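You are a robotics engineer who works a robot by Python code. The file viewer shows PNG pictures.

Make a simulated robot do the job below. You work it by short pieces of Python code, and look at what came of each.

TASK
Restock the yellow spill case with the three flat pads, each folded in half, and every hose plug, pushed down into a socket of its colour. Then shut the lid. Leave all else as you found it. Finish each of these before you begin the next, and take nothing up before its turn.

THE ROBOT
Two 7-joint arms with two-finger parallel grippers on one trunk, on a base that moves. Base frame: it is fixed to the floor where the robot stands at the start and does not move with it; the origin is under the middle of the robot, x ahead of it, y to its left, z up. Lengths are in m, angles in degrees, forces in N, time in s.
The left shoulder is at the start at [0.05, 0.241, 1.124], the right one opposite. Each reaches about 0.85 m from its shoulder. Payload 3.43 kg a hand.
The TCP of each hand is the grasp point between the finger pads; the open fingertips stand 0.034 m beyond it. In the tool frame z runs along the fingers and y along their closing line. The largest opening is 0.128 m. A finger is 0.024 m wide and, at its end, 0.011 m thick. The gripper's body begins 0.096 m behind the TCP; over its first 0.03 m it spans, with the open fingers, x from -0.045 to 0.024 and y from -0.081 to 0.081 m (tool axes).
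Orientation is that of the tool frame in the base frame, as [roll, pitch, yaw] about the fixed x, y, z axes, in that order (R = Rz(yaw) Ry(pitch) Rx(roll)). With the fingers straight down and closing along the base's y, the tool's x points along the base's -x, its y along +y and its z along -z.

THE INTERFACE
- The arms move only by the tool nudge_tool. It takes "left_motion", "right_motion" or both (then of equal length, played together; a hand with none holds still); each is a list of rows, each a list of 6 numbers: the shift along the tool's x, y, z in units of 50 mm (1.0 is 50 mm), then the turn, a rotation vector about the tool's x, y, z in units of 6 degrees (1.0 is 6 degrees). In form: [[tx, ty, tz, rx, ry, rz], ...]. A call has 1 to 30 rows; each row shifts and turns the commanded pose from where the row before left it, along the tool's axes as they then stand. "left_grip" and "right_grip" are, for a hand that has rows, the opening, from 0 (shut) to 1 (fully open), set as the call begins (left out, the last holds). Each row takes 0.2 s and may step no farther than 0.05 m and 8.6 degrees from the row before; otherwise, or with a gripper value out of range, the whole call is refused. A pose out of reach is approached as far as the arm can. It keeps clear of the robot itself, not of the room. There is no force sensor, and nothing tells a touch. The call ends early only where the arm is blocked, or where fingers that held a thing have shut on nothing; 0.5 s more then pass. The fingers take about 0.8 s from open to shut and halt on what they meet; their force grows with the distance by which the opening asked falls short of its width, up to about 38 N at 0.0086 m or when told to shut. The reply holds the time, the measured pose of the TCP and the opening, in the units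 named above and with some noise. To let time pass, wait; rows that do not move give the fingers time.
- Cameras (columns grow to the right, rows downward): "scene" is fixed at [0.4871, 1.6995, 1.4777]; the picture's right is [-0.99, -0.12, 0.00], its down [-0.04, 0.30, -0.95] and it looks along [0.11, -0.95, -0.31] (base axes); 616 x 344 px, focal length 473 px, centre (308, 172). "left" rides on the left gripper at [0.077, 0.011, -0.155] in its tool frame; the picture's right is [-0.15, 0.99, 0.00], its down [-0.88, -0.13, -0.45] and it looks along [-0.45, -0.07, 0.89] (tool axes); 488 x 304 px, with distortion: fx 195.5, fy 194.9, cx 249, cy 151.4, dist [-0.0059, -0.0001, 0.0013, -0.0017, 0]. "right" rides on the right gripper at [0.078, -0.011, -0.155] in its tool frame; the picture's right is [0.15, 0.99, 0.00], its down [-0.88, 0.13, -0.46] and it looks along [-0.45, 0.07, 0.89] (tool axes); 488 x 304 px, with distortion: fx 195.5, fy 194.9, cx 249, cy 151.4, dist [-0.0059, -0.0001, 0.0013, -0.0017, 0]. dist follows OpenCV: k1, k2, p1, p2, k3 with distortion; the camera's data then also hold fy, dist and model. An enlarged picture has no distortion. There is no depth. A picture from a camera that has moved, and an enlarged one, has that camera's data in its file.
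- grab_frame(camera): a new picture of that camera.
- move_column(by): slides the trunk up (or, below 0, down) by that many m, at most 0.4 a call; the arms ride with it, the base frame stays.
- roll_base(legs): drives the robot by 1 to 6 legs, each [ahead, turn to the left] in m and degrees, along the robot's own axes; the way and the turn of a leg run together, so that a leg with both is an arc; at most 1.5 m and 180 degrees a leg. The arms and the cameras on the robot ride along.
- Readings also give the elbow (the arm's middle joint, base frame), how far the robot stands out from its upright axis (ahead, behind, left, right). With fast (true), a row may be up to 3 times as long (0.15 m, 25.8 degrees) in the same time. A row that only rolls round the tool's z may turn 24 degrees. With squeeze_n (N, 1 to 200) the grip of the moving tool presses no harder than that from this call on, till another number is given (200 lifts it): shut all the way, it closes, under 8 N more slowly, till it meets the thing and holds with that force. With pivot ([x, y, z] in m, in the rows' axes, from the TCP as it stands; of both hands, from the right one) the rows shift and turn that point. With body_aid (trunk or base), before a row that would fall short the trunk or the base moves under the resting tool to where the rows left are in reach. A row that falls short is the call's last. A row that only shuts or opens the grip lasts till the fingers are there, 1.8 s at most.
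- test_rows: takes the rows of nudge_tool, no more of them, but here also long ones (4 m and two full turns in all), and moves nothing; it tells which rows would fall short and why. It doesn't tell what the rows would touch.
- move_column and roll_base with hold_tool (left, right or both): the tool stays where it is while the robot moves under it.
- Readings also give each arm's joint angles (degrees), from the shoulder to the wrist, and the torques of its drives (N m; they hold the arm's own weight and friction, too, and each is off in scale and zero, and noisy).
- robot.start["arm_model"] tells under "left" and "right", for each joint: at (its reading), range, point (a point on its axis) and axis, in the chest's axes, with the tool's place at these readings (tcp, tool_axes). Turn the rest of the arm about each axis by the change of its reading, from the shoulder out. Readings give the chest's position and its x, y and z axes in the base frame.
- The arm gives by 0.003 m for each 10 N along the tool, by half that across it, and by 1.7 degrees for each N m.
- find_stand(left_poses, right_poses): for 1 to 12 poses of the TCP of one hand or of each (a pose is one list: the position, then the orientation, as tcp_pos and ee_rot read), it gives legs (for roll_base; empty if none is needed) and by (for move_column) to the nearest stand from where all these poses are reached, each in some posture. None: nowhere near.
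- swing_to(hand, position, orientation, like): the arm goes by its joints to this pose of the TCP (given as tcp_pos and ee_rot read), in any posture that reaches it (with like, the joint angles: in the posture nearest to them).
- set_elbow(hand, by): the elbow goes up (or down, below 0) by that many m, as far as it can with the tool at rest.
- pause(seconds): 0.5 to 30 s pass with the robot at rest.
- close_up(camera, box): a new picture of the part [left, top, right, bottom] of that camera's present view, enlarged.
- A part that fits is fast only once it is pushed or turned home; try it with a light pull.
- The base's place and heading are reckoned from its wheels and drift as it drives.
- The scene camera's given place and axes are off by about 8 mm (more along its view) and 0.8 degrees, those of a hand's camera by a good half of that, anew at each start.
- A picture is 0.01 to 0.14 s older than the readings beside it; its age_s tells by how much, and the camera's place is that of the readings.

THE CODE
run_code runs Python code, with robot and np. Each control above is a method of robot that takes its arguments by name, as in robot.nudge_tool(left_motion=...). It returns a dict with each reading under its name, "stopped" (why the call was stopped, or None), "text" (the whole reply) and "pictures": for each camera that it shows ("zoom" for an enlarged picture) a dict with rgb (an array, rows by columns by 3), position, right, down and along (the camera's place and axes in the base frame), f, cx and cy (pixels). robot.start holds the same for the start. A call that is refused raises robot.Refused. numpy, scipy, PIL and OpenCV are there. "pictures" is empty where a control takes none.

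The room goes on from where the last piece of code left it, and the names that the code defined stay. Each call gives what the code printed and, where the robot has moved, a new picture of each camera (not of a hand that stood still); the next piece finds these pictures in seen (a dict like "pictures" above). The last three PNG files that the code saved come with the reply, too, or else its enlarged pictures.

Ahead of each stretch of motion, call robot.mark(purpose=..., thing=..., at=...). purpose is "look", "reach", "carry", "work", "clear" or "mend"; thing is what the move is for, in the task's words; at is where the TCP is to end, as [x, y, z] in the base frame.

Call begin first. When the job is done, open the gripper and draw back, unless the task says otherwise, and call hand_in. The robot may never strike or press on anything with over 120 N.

Request:
begin()

```text
The code runs in /workdir/runs/start0.
t: 0.0
left_tcp_pos: [0.4709, 0.1918, 1.0587]
left_ee_rot: [179.9, 0.1, -180.0]
left_width: 0.128
left_joint angles: [104.7, 37.8, -79.6, 90.9, 102.5, -109.0, 56.3]
left_joint torques: [12.45, -1.56, 6.29, -1.29, -0.01, -0.1, -0.01]
left_elbow: [0.298, 0.415, 1.193]
right_tcp_pos: [0.527, -0.3072, 0.9936]
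right_ee_rot: [179.9, 0.0, 179.8]
right_width: 0.128
right_joint angles: [86.6, 44.5, -64.7, 80.0, -96.7, 112.1, -146.1]
right_joint torques: [11.83, -0.11, 4.79, 2.39, 0.2, -0.17, -0.15]
right_elbow: [0.284, -0.446, 1.119]
trunk travel left (down, up): [-0.296, 0.106]
robot x, y, heading: [-0.0009, -0.0021, 0.4]
stands out: [0.57, 0.28, 0.48, 0.52]
chest position: [0.0, -0.0, 1.1243]
chest axes: [[1.0, 0.0, 0.0], [0.0, 1.0, 0.0], [0.0, 0.0, 1.0]]
at 0 s; pictures: scene, right, left
```

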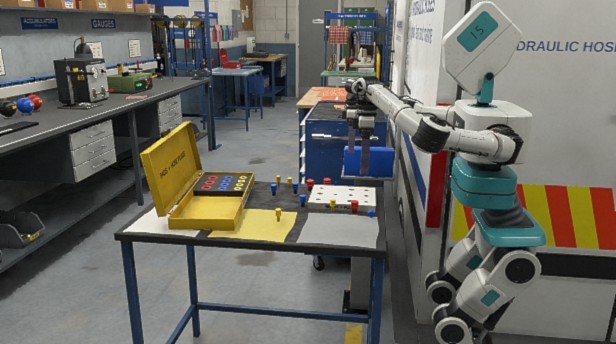

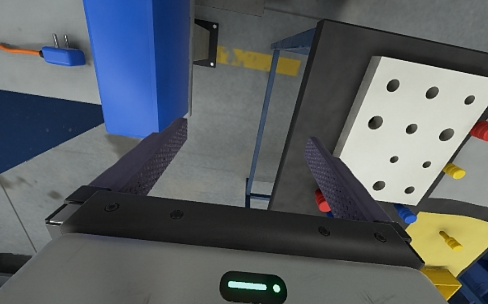

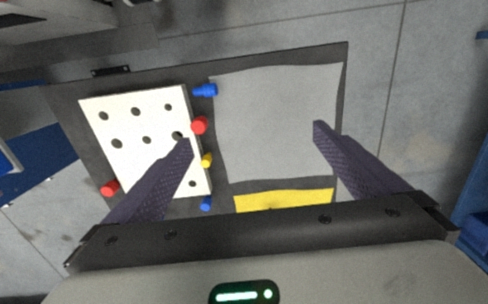

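```python
import pickle, cv2
from PIL import Image
print(robot.start.keys())
for k,v in robot.start.items():
    if k!='pictures': print(k, v)
for c,p in robot.start['pictures'].items():
    print(c,{k:(v if k!='rgb' else v.shape) for k,v in p.items()})
r=robot.close_up(camera='scene',box=[105,110,395,272])
print(r['text'])
p=r['pictures']['zoom']
print({k:(v if k!='rgb' else v.shape) for k,v in p.items()})
```

```text
dict_keys(['stopped', 'text', 't', 'left_tcp_pos', 'left_ee_rot', 'left_width', 'left_joint angles', 'left_joint torques', 'left_elbow', 'right_tcp_pos', 'right_ee_rot', 'right_width', 'right_joint angles', 'right_joint torques', 'right_elbow', 'trunk travel left (down, up)', 'robot x, y, heading', 'stands out', 'chest position', 'chest axes', 'pictures', 'arm_model'])
stopped None
text t: 0.0
left_tcp_pos: [0.4709, 0.1918, 1.0587]
left_ee_rot: [179.9, 0.1, -180.0]
left_width: 0.128
left_joint angles: [104.7, 37.8, -79.6, 90.9, 102.5, -109.0, 56.3]
left_joint torques: [12.45, -1.56, 6.29, -1.29, -0.01, -0.1, -0.01]
left_elbow: [0.298, 0.415, 1.193]
right_tcp_pos: [0.527, -0.3072, 0.9936]
right_ee_rot: [179.9, 0.0, 179.8]
right_width: 0.128
right_joint angles: [86.6, 44.5, -64.7, 80.0, -96.7, 112.1, -146.1]
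right_joint torques: [11.83, -0.11, 4.79, 2.39, 0.2, -0.17, -0.15]
right_elbow: [0.284, -0.446, 1.119]
trunk travel left (down, up): [-0.296, 0.106]
robot x, y, heading: [-0.0009, -0.0021, 0.4]
stands out: [0.57, 0.28, 0.48, 0.52]
chest position: [0.0, -0.0, 1.1243]
chest axes: [[1.0, 0.0, 0.0], [0.0, 1.0, 0.0], [0.0, 0.0, 1.0]]
t 0.0
left_tcp_pos [0.4709, 0.1918, 1.0587]
left_ee_rot [179.9, 0.1, -180.0]
left_width 0.128
left_joint angles [104.7, 37.8, -79.6, 90.9, 102.5, -109.0, 56.3]
left_joint torques [12.45, -1.56, 6.29, -1.29, -0.01, -0.1, -0.01]
left_elbow [0.298, 0.415, 1.193]
right_tcp_pos [0.527, -0.3072, 0.9936]
right_ee_rot [179.9, 0.0, 179.8]
right_width 0.128
right_joint angles [86.6, 44.5, -64.7, 80.0, -96.7, 112.1, -146.1]
right_joint torques [11.83, -0.11, 4.79, 2.39, 0.2, -0.17, -0.15]
right_elbow [0.284, -0.446, 1.119]
trunk travel left (down, up) [-0.296, 0.106]
robot x, y, heading [-0.0009, -0.0021, 0.4]
stands out [0.57, 0.28, 0.48, 0.52]
chest position [0.0, -0.0, 1.1243]
chest axes [[1.0, 0.0, 0.0], [0.0, 1.0, 0.0], [0.0, 0.0, 1.0]]
arm_model {'left': {'at': [104.7, 37.76, -79.55, 90.87, 102.46, -109.01, 56.26], 'range': [[-66.0, 170.0], [-23.0, 147.0], [-147.0, 147.0], [2.0, 144.0], [-164.0, 164.0], [-115.0, 115.0], [-172.0, 172.0]], 'point': [[0.05, 0.1767, 0.0], [0.05, 0.2411, 0.0], [0.1211, 0.2981, 0.0187], [0.2978, 0.4154, 0.0687], [0.3636, 0.3519, 0.1041], [0.4707, 0.1914, 0.1704], [0.4707, 0.1915, 0.1154]], 'axis': [[0.0, -1.0, 0.0], [-0.2537, 0.0, 0.9673], [-0.7647, -0.6123, -0.2006], [0.3569, -0.1434, -0.9231], [-0.5248, 0.7867, -0.3251], [-0.8316, -0.5554, -0.0015], [-0.0009, -0.0014, 1.0]], 'slides': [False, False, False, False, False, False, False], 'tcp': [0.4709, 0.1918, -0.0656], 'tool_axes': [[-1.0, 0.0, -0.0009], [0.0, 1.0, 0.0014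], [0.0009, 0.0014, -1.0]]}, 'right': {'at': [86.58, 44.5, -64.65, 80.03, -96.7, 112.06, -146.14], 'range': [[-66.0, 170.0], [-23.0, 147.0], [-147.0, 147.0], [2.0, 144.0], [-164.0, 164.0], [-115.0, 115.0], [-172.0, 172.0]], 'point': [[0.05, -0.1768, 0.0], [0.05, -0.2412, 0.0], [0.1162, -0.3063, -0.004], [0.2839, -0.4455, -0.0054], [0.3697, -0.4123, 0.0285], [0.527, -0.3075, 0.1053], [0.527, -0.3074, 0.0503]], 'axis': [[0.0, -1.0, 0.0], [-0.0597, 0.0, -0.9982], [0.712, -0.7009, -0.0426], [-0.2456, -0.3054, 0.92], [0.7712, 0.5135, 0.3763], [-0.5547, 0.8321, 0.0013], [0.0, 0.0015, -1.0]], 'slides': [False, False, False, False, False, False, False], 'tcp': [0.527, -0.3072, -0.1307], 'tool_axes': [[-1.0, 0.003, 0.0], [0.003, 1.0, 0.0015], [0.0, 0.0015, -1.0]]}}
scene {'position': array([0.4871, 1.6995, 1.4777]), 'right': array([-0.9927, -0.1205,  0.    ]), 'down': array([-0.0368,  0.3031, -0.9523]), 'along': array([ 0.1148, -0.9453, -0.3053]), 'f': 472.6, 'cx': 308.0, 'cy': 172.0, 'age_s': 0.116, 'rgb': (344, 616, 3)}
right {'position': array([ 0.45  , -0.319 ,  1.1493]), 'right': array([-0.1438,  0.9896,  0.0025]), 'down': array([0.8805, 0.1268, 0.4568]), 'along': array([ 0.4517,  0.0679, -0.8896]), 'f': 195.5, 'cx': 249.0, 'cy': 151.4, 'fy': 194.9, 'dist': array([-0.0059, -0.0001,  0.0013, -0.0017,  0.    ]), 'model': 'radial', 'age_s': 0.113, 'rgb': (304, 488, 3)}
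left {'position': array([0.3937, 0.2032, 1.2141]), 'right': array([0.146 , 0.9893, 0.0027]), 'down': array([ 0.8797, -0.1312,  0.4569]), 'along': array([ 0.4524, -0.0643, -0.8895]), 'f': 195.5, 'cx': 249.0, 'cy': 151.4, 'fy': 194.9, 'dist': array([-0.0059, -0.0001,  0.0013, -0.0017,  0.    ]), 'model': 'radial', 'age_s': 0.103, 'rgb': (304, 488, 3)}
2.12 times; it has an f, cx and cy of its own
{'position': array([0.4871, 1.6995, 1.4777]), 'right': array([-0.9927, -0.1205,  0.    ]), 'down': array([-0.0368,  0.3031, -0.9523]), 'along': array([ 0.1148, -0.9453, -0.3053]), 'f': 1003.5, 'cx': 431.2, 'cy': 131.7, 'age_s': 0.116, 'rgb': (344, 616, 3)}
at 0 s; pictures: 002_zoom.png
```

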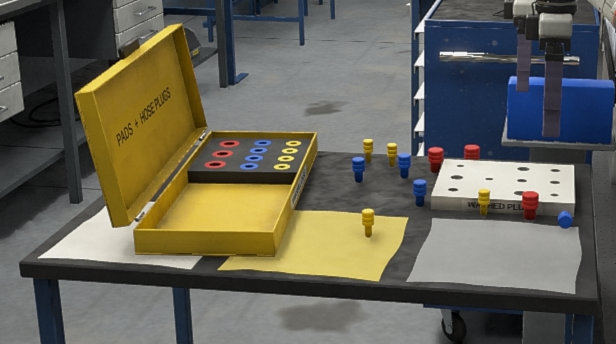

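```python
def zoom(cam,box,name=None,scale=2):
    r=robot.close_up(camera=cam,box=box)
    p=r['pictures']['zoom']
    if name:
        im=Image.fromarray(p['rgb']); 
        if scale!=1: im=im.resize((im.width*scale,im.height*scale),Image.LANCZOS)
        im.save(name)
    return p
Z1=zoom('scene',[110,115,260,245],'z1.png')
Z2=zoom('scene',[255,165,385,250],'z2.png')
Z3=zoom('scene',[180,160,300,250],'z3.png')
for p in (Z1,Z2,Z3): print({k:(v if k!='rgb' else v.shape) for k,v in p.items()})
```

```text
{'position': array([0.4871, 1.6995, 1.4777]), 'right': array([-0.9927, -0.1205,  0.    ]), 'down': array([-0.0368,  0.3031, -0.9523]), 'along': array([ 0.1148, -0.9453, -0.3053]), 'f': 1250.5, 'cx': 633.5, 'cy': 150.8, 'age_s': 0.116, 'rgb': (344, 616, 3)}
{'position': array([0.4871, 1.6995, 1.4777]), 'right': array([-0.9927, -0.1205,  0.    ]), 'down': array([-0.0368,  0.3031, -0.9523]), 'along': array([ 0.1148, -0.9453, -0.3053]), 'f': 1912.5, 'cx': 259.4, 'cy': 28.3, 'age_s': 0.116, 'rgb': (344, 616, 3)}
{'position': array([0.4871, 1.6995, 1.4777]), 'right': array([-0.9927, -0.1205,  0.    ]), 'down': array([-0.0368,  0.3031, -0.9523]), 'along': array([ 0.1148, -0.9453, -0.3053]), 'f': 1806.3, 'cx': 567.9, 'cy': 45.9, 'age_s': 0.116, 'rgb': (344, 616, 3)}
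at 0 s; pictures: z1.png, z2.png, z3.png
```

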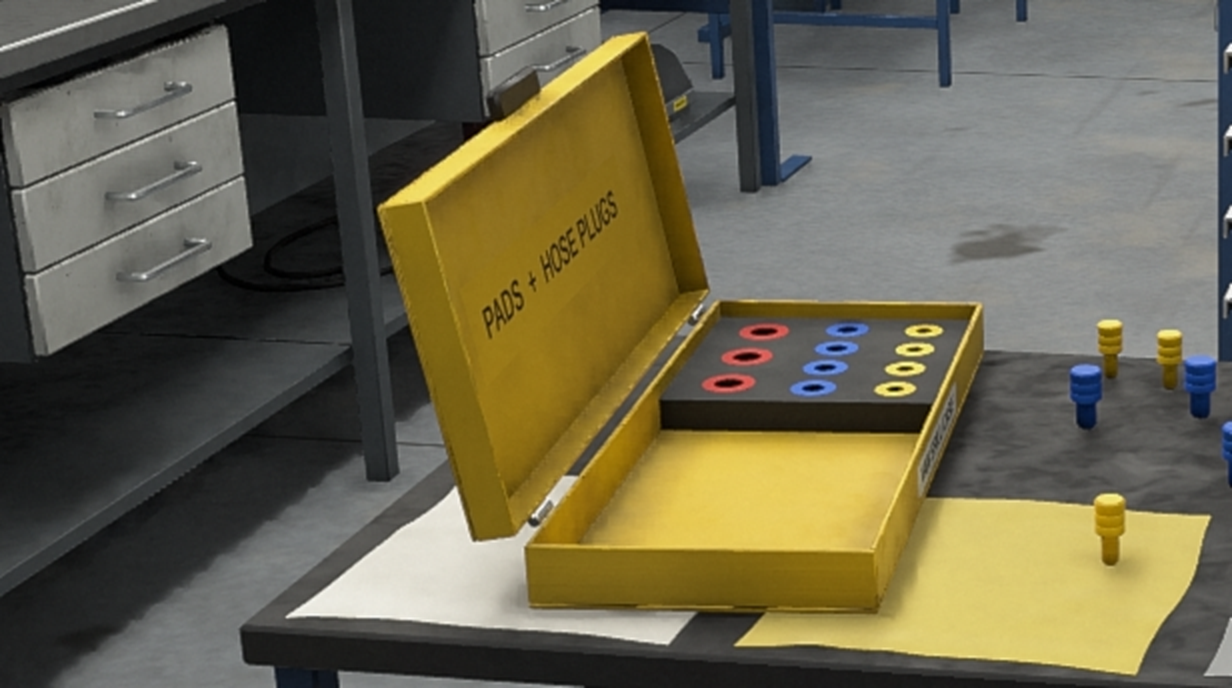

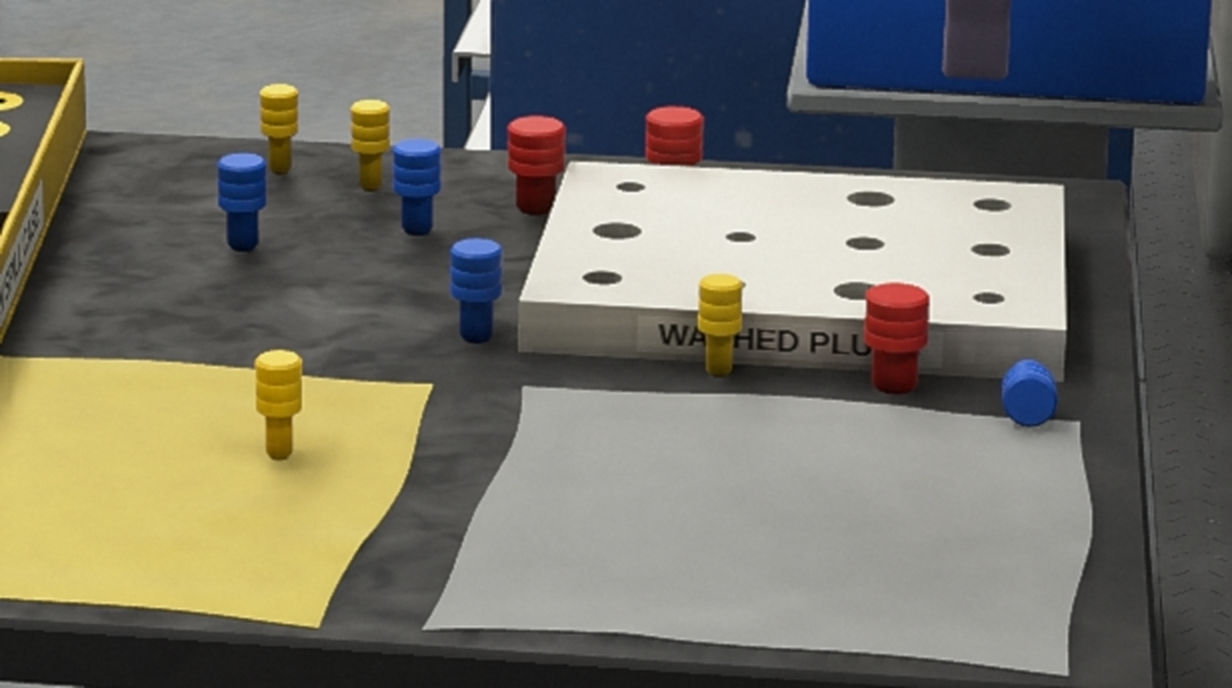

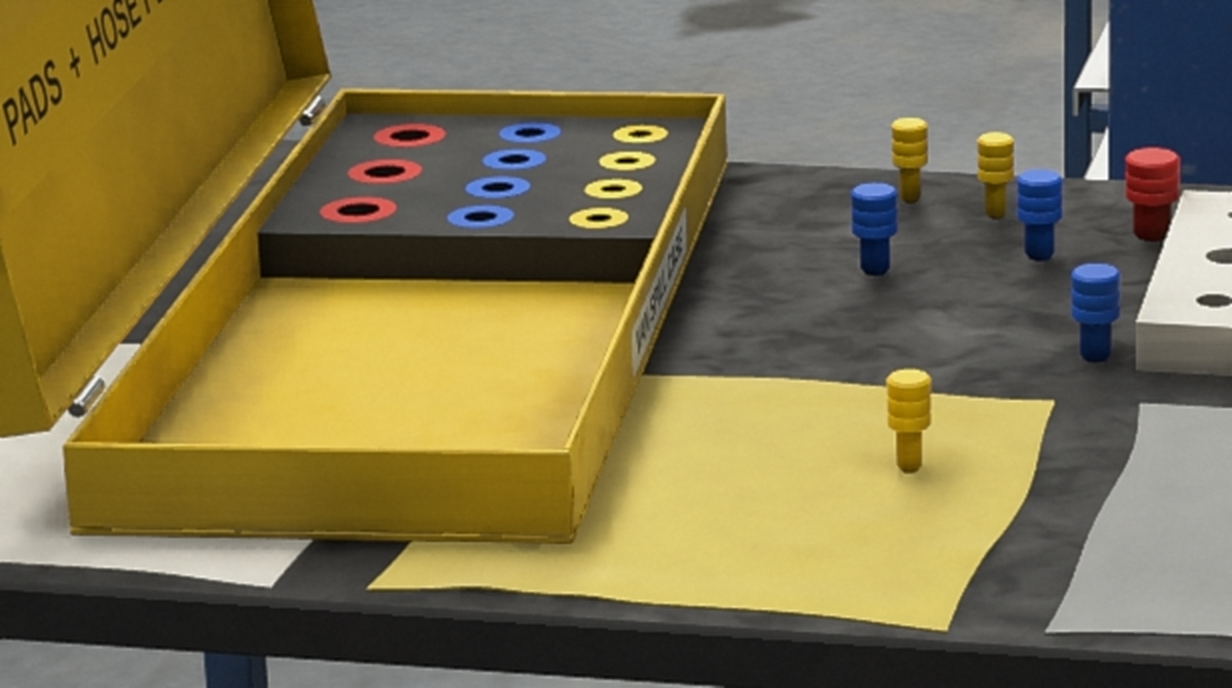

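```python
L1=zoom('left',[40,20,360,225],'l1.png')
R1=zoom('right',[260,10,488,304],'r1.png')
R2=zoom('right',[330,170,488,304],'r2.png')
for p in (L1,R1,R2): print({k:(v if k!='rgb' else v.shape) for k,v in p.items()})
```

```text
{'position': array([0.3937, 0.2032, 1.2141]), 'right': array([0.146 , 0.9893, 0.0027]), 'down': array([ 0.8797, -0.1312,  0.4569]), 'along': array([ 0.4524, -0.0643, -0.8895]), 'f': 290.8, 'cx': 316.7, 'cy': 198.2, 'age_s': 0.103, 'rgb': (308, 488, 3)}
{'position': array([ 0.45  , -0.319 ,  1.1493]), 'right': array([-0.1438,  0.9896,  0.0025]), 'down': array([0.8805, 0.1268, 0.4568]), 'along': array([ 0.4517,  0.0679, -0.8896]), 'f': 200.8, 'cx': 229.4, 'cy': 148.9, 'age_s': 0.113, 'rgb': (308, 488, 3)}
{'position': array([ 0.45  , -0.319 ,  1.1493]), 'right': array([-0.1438,  0.9896,  0.0025]), 'down': array([0.8805, 0.1268, 0.4568]), 'along': array([ 0.4517,  0.0679, -0.8896]), 'f': 441.9, 'cx': -81.0, 'cy': -42.0, 'age_s': 0.113, 'rgb': (308, 488, 3)}
at 0 s; pictures: l1.png, r1.png, r2.png
```

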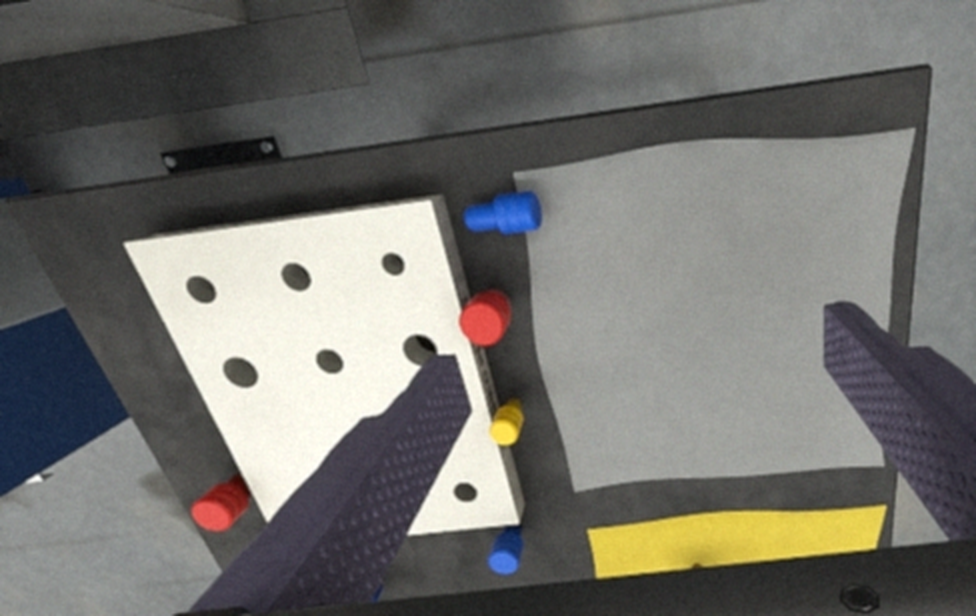

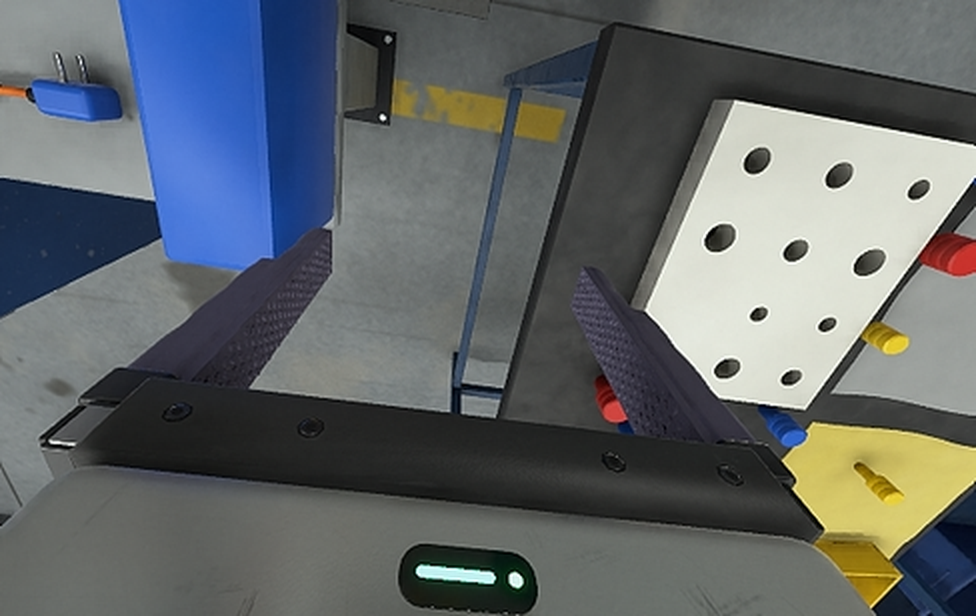

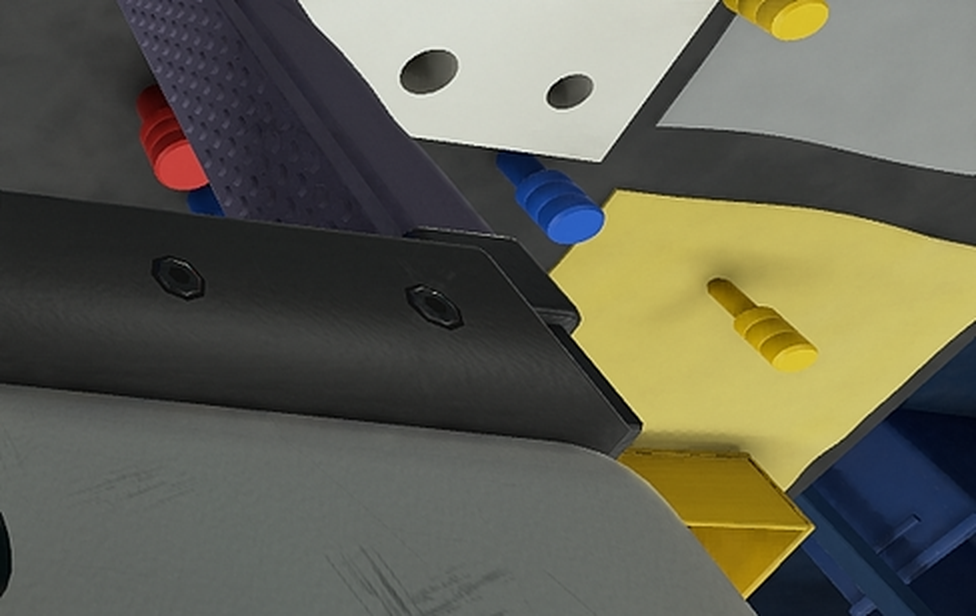

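```python
def ray(p,u,v,s=1):
    # u,v in picture saved with scale s
    u=(u+0.5)/s-0.5 if s!=1 else u; v=(v+0.5)/s-0.5 if s!=1 else v
    if 'dist' in p and p.get('dist') is not None:
        K=np.array([[p['f'],0,p['cx']],[0,p.get('fy',p['f']),p['cy']],[0,0,1]])
        x,y=cv2.undistortPoints(np.array([[[u,v]]],float),K,np.array(p['dist'],float))[0,0]
    else:
        x=(u-p['cx'])/p['f']; y=(v-p['cy'])/p['f']
    d=np.array(p['along'])+x*np.array(p['right'])+y*np.array(p['down'])
    return np.array(p['position'],float), d/np.linalg.norm(d)
def tri(rays):
    A=np.zeros((3,3));b=np.zeros(3)
    for o,d in rays:
        M=np.eye(3)-np.outer(d,d);A+=M;b+=M@o
    X=np.linalg.solve(A,b)
    return X,[round(float(np.linalg.norm(np.cross(X-o,d))),4) for o,d in rays]
def onz(p,u,v,z,s=1):
    o,d=ray(p,u,v,s); return o+d*(z-o[2])/d[2]
def proj(p,X,s=1):
    X=np.array(X,float)-np.array(p['position'])
    x=X@p['right']/(X@p['along']); y=X@p['down']/(X@p['along'])
    if 'dist' in p:
        k1,k2,p1,p2,k3=p['dist']; r2=x*x+y*y; k=1+k1*r2+k2*r2*r2
        x,y=x*k+2*p1*x*y+p2*(r2+2*x*x), y*k+p1*(r2+2*y*y)+2*p2*x*y
    return np.array([(x*p['f']+p['cx']+.5)*s-.5,(y*p.get('fy',p['f'])+p['cy']+.5)*s-.5])
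np.set_printoptions(precision=4,suppress=True)
T=lambda *a: print(tri([ray(p,u,v,2) for p,u,v in a]))
print('rack top corners')
T((Z2,1065,328),(L1,432,198))
T((Z2,1064,185),(L1,124,242),(R1,733,100))
T((Z2,521,300),(L1,517,525),(R1,805,409))
T((L1,517,525),(R1,805,409))
T((L1,124,242),(R1,733,100))
print('grey pad')
T((Z2,1080,422),(L1,514,173))
T((Z2,1067,674),(L1,914,128))
T((Z2,424,629),(L1,884,466))
T((Z2,523,387),(L1,575,491),(R2,656,126))
T((L1,575,491),(R2,656,126))
print('yellow pad')
T((Z2,433,384),(L1,588,529),(R2,617,190))
T((Z2,319,627),(L1,886,505))
print('table')
T((Z2,1125,182),(R1,615,23))
print('case')
T((Z3,572,452),(R2,812,527))
T((Z3,575,540),(R2,748,455))
print('yellow plug')
T((Z2,278,358),(R2,795,357))
T((Z2,279,454),(R2,716,287))
```

```text
rack top corners
(array([0.4334, 0.0704, 0.832 ]), [0.0028, 0.0028])
(array([ 0.4294, -0.1287,  0.834 ]), [0.0055, 0.0039, 0.003])
(array([0.6842, 0.0683, 0.8377]), [0.004, 0.0045, 0.0028])
(array([0.6816, 0.0663, 0.843 ]), [0.0016, 0.0016])
(array([ 0.4272, -0.1292,  0.8384]), [0.0001, 0.0001])
grey pad
(array([0.4274, 0.12  , 0.8076]), [0.0018, 0.0018])
(array([0.4375, 0.3758, 0.8127]), [0.0014, 0.0014])
(array([0.6877, 0.3685, 0.8147]), [0.0022, 0.0022])
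(array([0.6775, 0.1149, 0.8129]), [0.0029, 0.003, 0.0024])
(array([0.6751, 0.113 , 0.8175]), [0.0004, 0.0004])
yellow pad
(array([0.7184, 0.1182, 0.8136]), [0.0028, 0.0029, 0.0021])
(array([0.7283, 0.372 , 0.815 ]), [0.0022, 0.0022])
table
(array([ 0.3951, -0.2144,  0.804 ]), [0.0047, 0.0047])
case
(array([0.902 , 0.3087, 0.8593]), [0.0031, 0.0031])
(array([0.9022, 0.3103, 0.8183]), [0.0028, 0.0028])
yellow plug
(array([0.7724, 0.2098, 0.8587]), [0.0011, 0.0011])
(array([0.7734, 0.2101, 0.8148]), [0.0019, 0.0019])
at 0 s; pictures: none, as the robot has not moved
```

```python
Z4=zoom('scene',[110,190,213,248],'z4.png')
Z5=zoom('scene',[195,195,298,253],'z5.png')
Z6=zoom('scene',[130,112,233,200],'z6.png')
```

```text
at 0 s; pictures: z4.png, z5.png, z6.png
```

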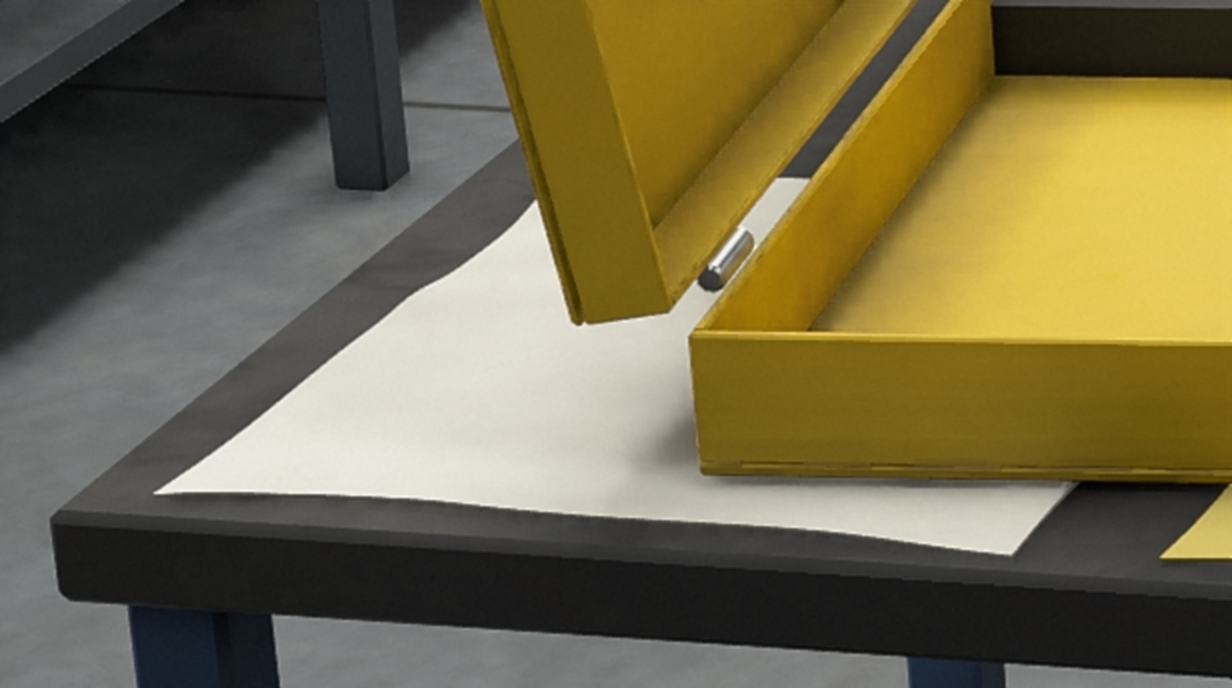

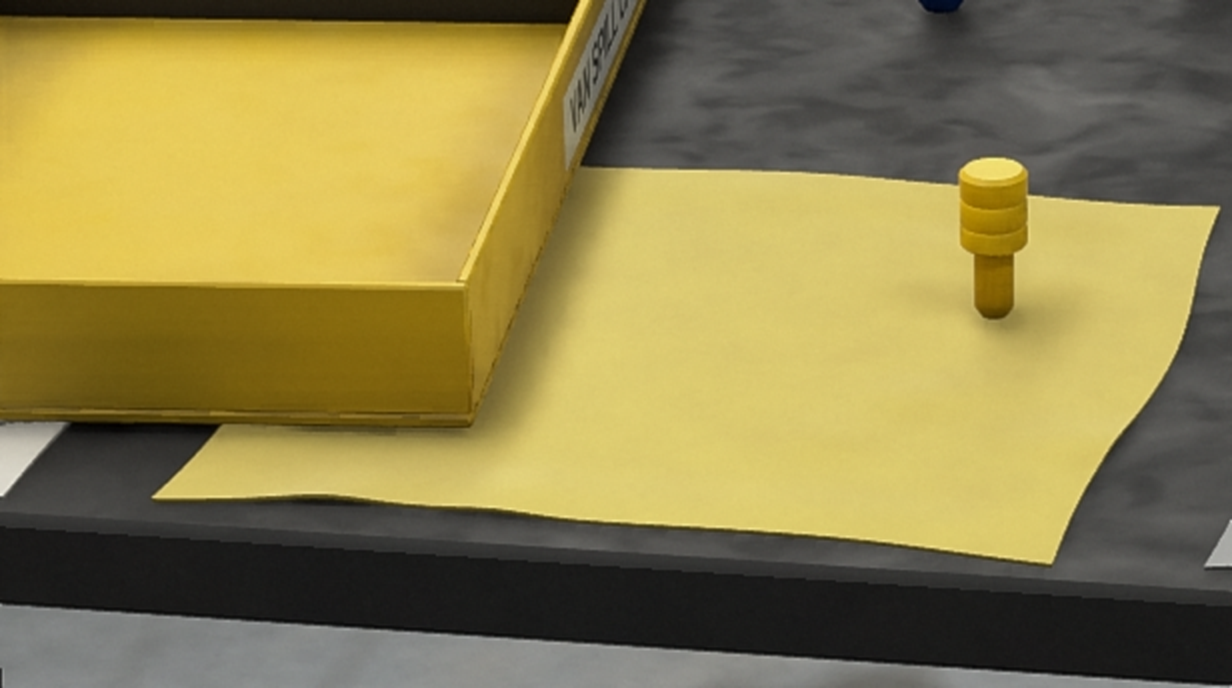

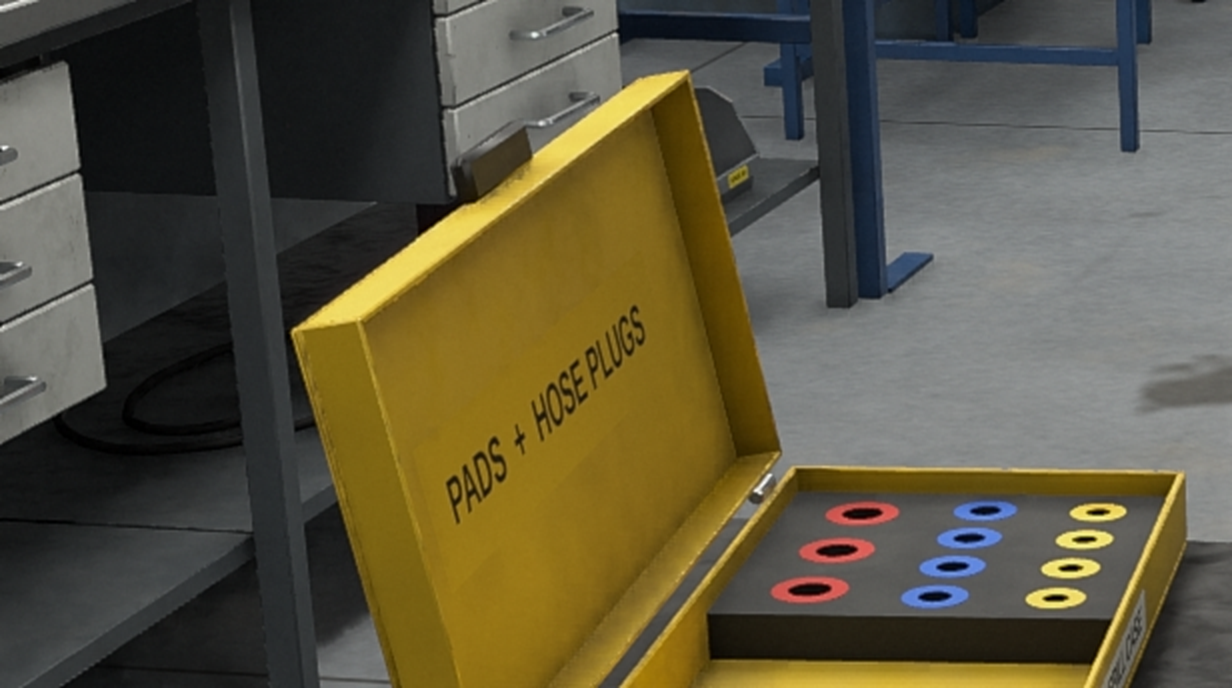

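```python
S0=robot.start['pictures']
zt=0.812
print('table corners', onz(Z4,50,518,zt,2), onz(Z2,1125,182,zt,2))
print('white pad', onz(Z4,155,492,zt+.002,2), onz(Z4,1013,555,zt+.002,2), onz(Z4,800,178,zt+.002,2))
print('yellow pad', onz(Z5,152,497,zt+.002,2), onz(Z5,1052,563,zt+.002,2), onz(Z5,1219,207,zt+.002,2))
print('case bottom', onz(Z4,702,473,0.818,2), onz(Z5,472,427,0.818,2), onz(Z3,727,163,0.814,2))
print('case top', onz(Z4,691,335,0.859,2), onz(Z5,464,285,0.859,2), onz(Z3,724,95,0.856,2), onz(Z3,343,90,0.856,2))
print('tray floor', onz(Z3,262,278,0.82,2), onz(Z3,632,283,0.82,2))
print('blue thing', onz(S0['left'],455,225,0), onz(S0['left'],470,250,0), onz(S0['left'],483,130,0), onz(R2,800,500,0,2), onz(R2,900,410,0,2))
L2=zoom('left',[340,0,488,304],'l2.png')
R3=zoom('right',[400,220,488,304],'r3.png')
Image.fromarray(S0['scene']['rgb']).resize((1232,688),Image.LANCZOS).save('s.png')
```

```text
table corners [1.2901 0.3724 0.812 ] [ 0.4008 -0.1893  0.812 ]
white pad [1.2672 0.3569 0.814 ] [1.016 0.367 0.814] [1.1789 0.1092 0.814 ]
yellow pad [0.9761 0.3629 0.814 ] [0.7266 0.373  0.814 ] [0.7173 0.1263 0.814 ]
case bottom [1.1172 0.3348 0.818 ] [0.8993 0.3171 0.818 ] [ 0.9513 -0.1972  0.814 ]
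case top [1.1172 0.3331 0.859 ] [0.9007 0.3132 0.859 ] [ 0.9504 -0.1926  0.856 ] [ 1.1662 -0.1757  0.856 ]
tray floor [1.1428 0.0275 0.82  ] [0.9522 0.0117 0.82  ]
blue thing [1.9983 1.8061 0.    ] [2.3793 2.068  0.    ] [1.0801 1.6961 0.    ] [2.1713 2.0928 0.    ] [1.8525 2.0965 0.    ]
at 0 s; pictures: l2.png, r3.png, s.png
```

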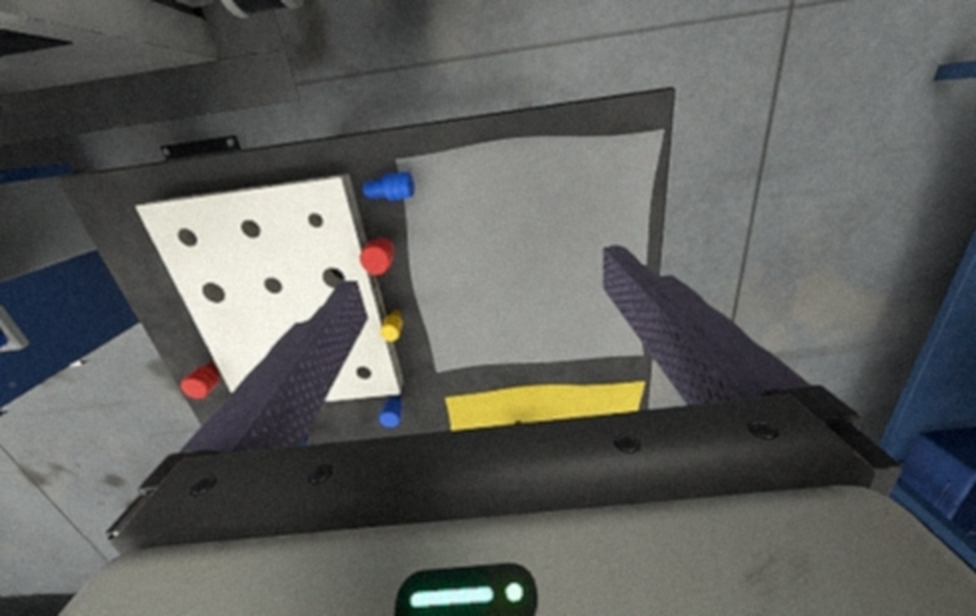

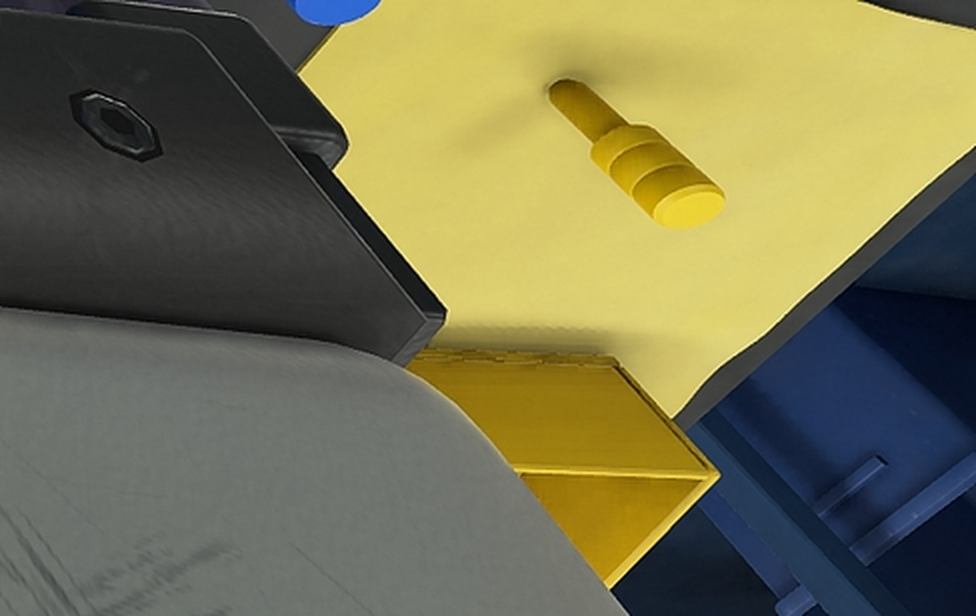

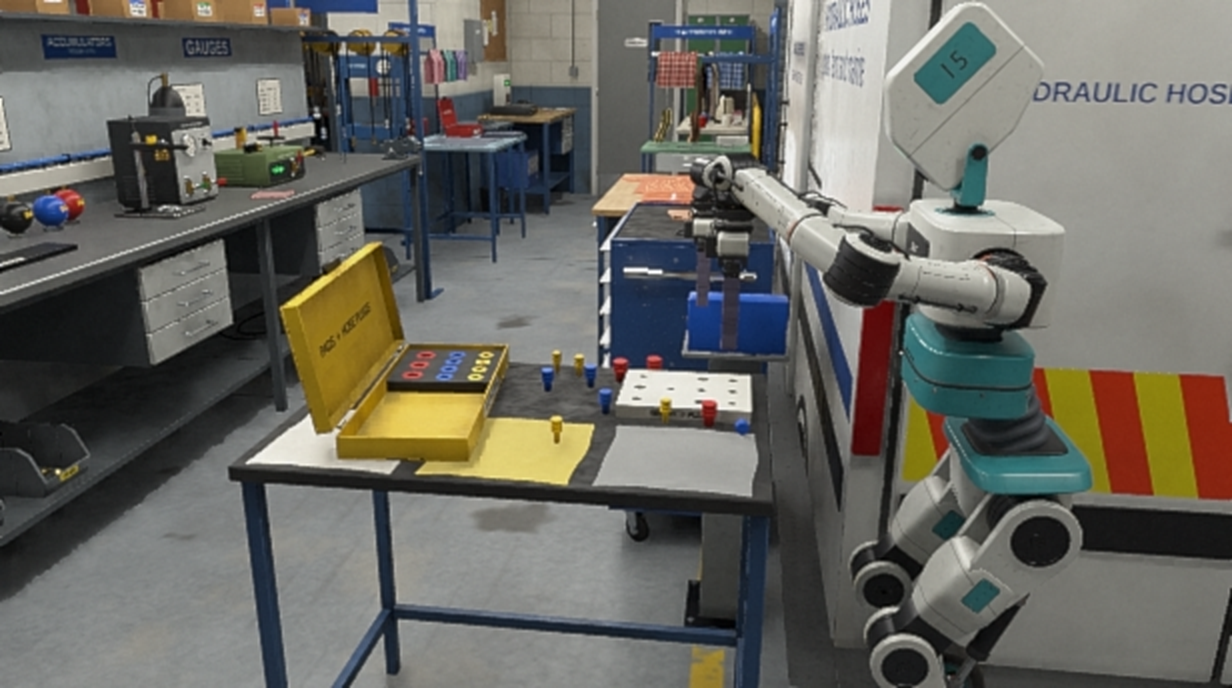

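```python
from scipy.spatial.transform import Rotation as Rot, Slerp
from scipy.optimize import least_squares
AM=robot.start['arm_model']
def fk(hand,q):
    m=AM[hand]; R=np.eye(3); t=np.zeros(3); pts=[]
    for i in range(7):
        p=np.array(m['point'][i]); a=np.array(m['axis'][i]); a=a/np.linalg.norm(a)
        pts.append(R@p+t)
        Ri=Rot.from_rotvec(a*np.radians(q[i]-m['at'][i])).as_matrix()
        t=t+R@(p-Ri@p); R=R@Ri
    return R@np.array(m['tcp'])+t, R@np.array(m['tool_axes']).T, np.array(pts)
def ik(hand,p,R,q0,w=0.0005):
    m=AM[hand]; lo=np.array(m['range'])[:,0]+2; hi=np.array(m['range'])[:,1]-2
    q0=np.clip(q0,lo+.01,hi-.01)
    def f(q):
        a,b,_=fk(hand,q)
        return np.r_[(a-p),0.2*Rot.from_matrix(b@R.T).as_rotvec(),w*np.radians(q-q0)]
    s=least_squares(f,q0,bounds=(lo,hi),x_scale=57)
    return s.x,np.linalg.norm(s.fun[:6])
def ony(p,u,v,y,s=1):
    o,d=ray(p,u,v,s); return o+d*(y-o[1])/d[1]
sc=S0['scene']
print('left knee',ony(sc,453,331,0.2),'front',ony(sc,434,331,0.2),'right knee',ony(sc,441,292,-0.12),ony(sc,425,280,-0.12),'waist front',ony(sc,453,175,0.1),'hip',ony(sc,519,269,0.2))
print('left cam top thing',onz(S0['left'],130,5,0.35),onz(S0['left'],130,5,0.05))
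pl={'y1':(280,168),'y2':(371,186),'b1':(242,244),'b2':(418,229),'r1':(535,206),'b3':(476,336),'y3':(719,371),'r3':(895,385),'y4':(279,454)}
for k,(u,v) in pl.items(): print(k,onz(Z2,u,v,zt,2))
print('r2',onz(Z2,675,116,zt+0.046,2),'r1top',onz(Z2,537,125,zt+0.046,2),'b4',onz(Z2,1029,400,zt+0.013,2))
so={'R':[(409,135),(385,171),(358,209)],'B':[(530,132),(514,159),(498,187),(481,216)],'Y':[(640,134),(627,160),(613,188),(598,217)]}
for k,l in so.items(): print(k,[onz(Z3,u,v,0.845,2) for u,v in l])
print('lid near',ony(Z1,382,208,0.345,2),ony(Z1,426,203,0.341,2),ony(Z1,474,540,0.339,2),ony(Z1,512,533,0.336,2),'hinge',ony(Z1,535,521,0.29,2))
print('lid far',ony(Z1,646,32,-0.172,2),ony(Z1,709,290,-0.175,2),'tab',ony(Z1,490,95,0.12,2),ony(Z1,535,72,0.05,2))
print('far crossbar',ony(sc,200,305,-0.18),ony(sc,365,319,-0.17), 'near legs',ony(sc,126,243,0.355),ony(sc,378,260,0.365))
```

```text
left knee [0.1427 0.2    0.4119] front [0.2092 0.2    0.406 ] right knee [ 0.1364 -0.12    0.3744] [ 0.2072 -0.12    0.4274] waist front [0.1771 0.1    0.9697] hip [-0.0506  0.2     0.6762]
left cam top thing [ 0.1825 -0.1943  0.35  ] [ 0.1092 -0.3323  0.05  ]
y1 [ 0.8387 -0.1581  0.812 ]
y2 [ 0.7871 -0.1363  0.812 ]
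b1 [ 0.8371 -0.0445  0.812 ]
b2 [ 0.7538 -0.0761  0.812 ]
r1 [ 0.6996 -0.1165  0.812 ]
b3 [0.7062 0.0619 0.812 ]
y3 [0.5912 0.0906 0.812 ]
r3 [0.5114 0.0975 0.812 ]
y4 [0.7727 0.2066 0.812 ]
r2 [ 0.6301 -0.1318  0.858 ] r1top [ 0.6978 -0.1093  0.858 ] b4 [0.4524 0.1387 0.825 ]
R [array([ 1.1151, -0.1342,  0.845 ]), array([ 1.1089, -0.0734,  0.845 ]), array([ 1.1036, -0.0129,  0.845 ])]
B [array([ 1.0501, -0.1474,  0.845 ]), array([ 1.0458, -0.1012,  0.845 ]), array([ 1.0412, -0.0554,  0.845 ]), array([ 1.0369, -0.0101,  0.845 ])]
Y [array([ 0.9887, -0.1513,  0.845 ]), array([ 0.9845, -0.107 ,  0.845 ]), array([ 0.9802, -0.0612,  0.845 ]), array([ 0.9763, -0.0159,  0.845 ])]
lid near [1.1801 0.345  1.0784] [1.1543 0.341  1.0812] [1.1474 0.339  0.8644] [1.1237 0.336  0.8691] hinge [1.129  0.29   0.8576]
lid far [ 1.2085 -0.172   1.0781] [ 1.1731 -0.175   0.8649] tab [1.2091 0.12   1.0943] [1.2063 0.05   1.0949]
far crossbar [ 1.2351 -0.18    0.1833] [ 0.4517 -0.17    0.1785] near legs [1.2616 0.355  0.7713] [0.4296 0.365  0.7674]
at 0 s; pictures: none, as the robot has not moved
```

```python
LOG=[]; ST={}
def upd(r):
    for k,v in r.items():
        if k not in('pictures','text'): ST[k]=v
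    return r
upd(robot.start)
def show(r=None):
    r=r or ST
    for k in ['t','stopped','left_tcp_pos','left_ee_rot','left_width','right_tcp_pos','right_ee_rot','right_width','robot x, y, heading','left_joint angles','right_joint angles']:
        if k in r: print(k,r[k])
robot.mark(purpose='reach',thing='pads',at=[0.95,0.47,0.99])
r=upd(robot.roll_base(legs=[[0,89.6],[0.36,0],[0.66,-90]]))
print(r['text'])
```

```text
t: 10.0
left_tcp_pos: [0.9231, 0.9496, 1.0593]
left_ee_rot: [179.9, 0.1, 176.9]
left_width: 0.128
left_joint angles: [104.7, 37.7, -79.4, 90.8, 102.4, -109.1, 56.2]
left_joint torques: [12.73, -1.14, 6.56, -1.06, -0.04, 0.02, 0.01]
left_elbow: [0.762, 1.181, 1.193]
right_tcp_pos: [0.9525, 0.448, 0.9941]
right_ee_rot: [179.9, 0.0, 176.8]
right_width: 0.128
right_joint angles: [86.6, 44.5, -64.7, 79.9, -96.7, 112.1, -146.2]
right_joint torques: [12.15, -0.28, 4.7, 2.59, 0.09, -0.11, -0.1]
right_elbow: [0.703, 0.323, 1.119]
trunk travel left (down, up): [-0.296, 0.105]
robot x, y, heading: [0.444, 0.782, -3.1]
stands out: [0.57, 0.28, 0.48, 0.52]
chest position: [0.4424, 0.7829, 1.1243]
chest axes: [[0.9986, -0.0534, 0.0004], [0.0534, 0.9986, -0.0004], [-0.0004, 0.0004, 1.0]]
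cut short: leg 3
at 10 s; pictures: scene, right, left
```

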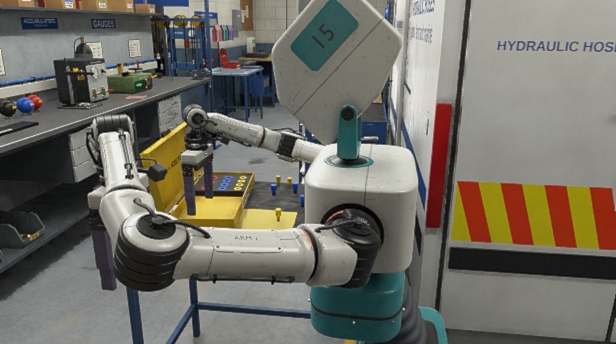

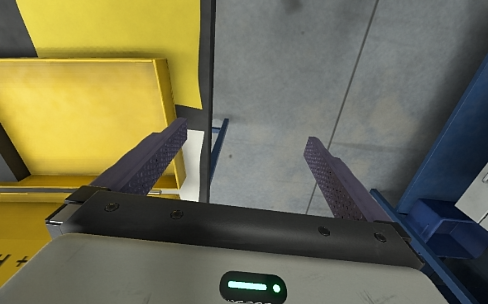

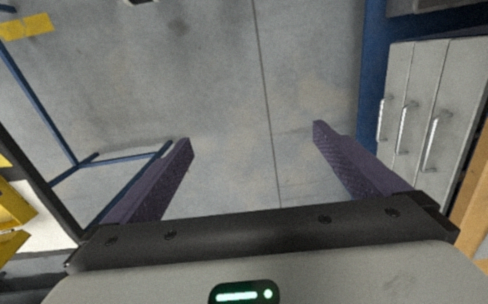

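```python
print(r['stopped'])
V1=dict(seen)
Ra=zoom('right',[0,20,260,230],'ra.png')
La=zoom('left',[0,0,300,304],'la.png')
Sa=zoom('scene',[130,150,330,262],'sa.png')
```

```text
None
at 10 s; pictures: ra.png, la.png, sa.png
```

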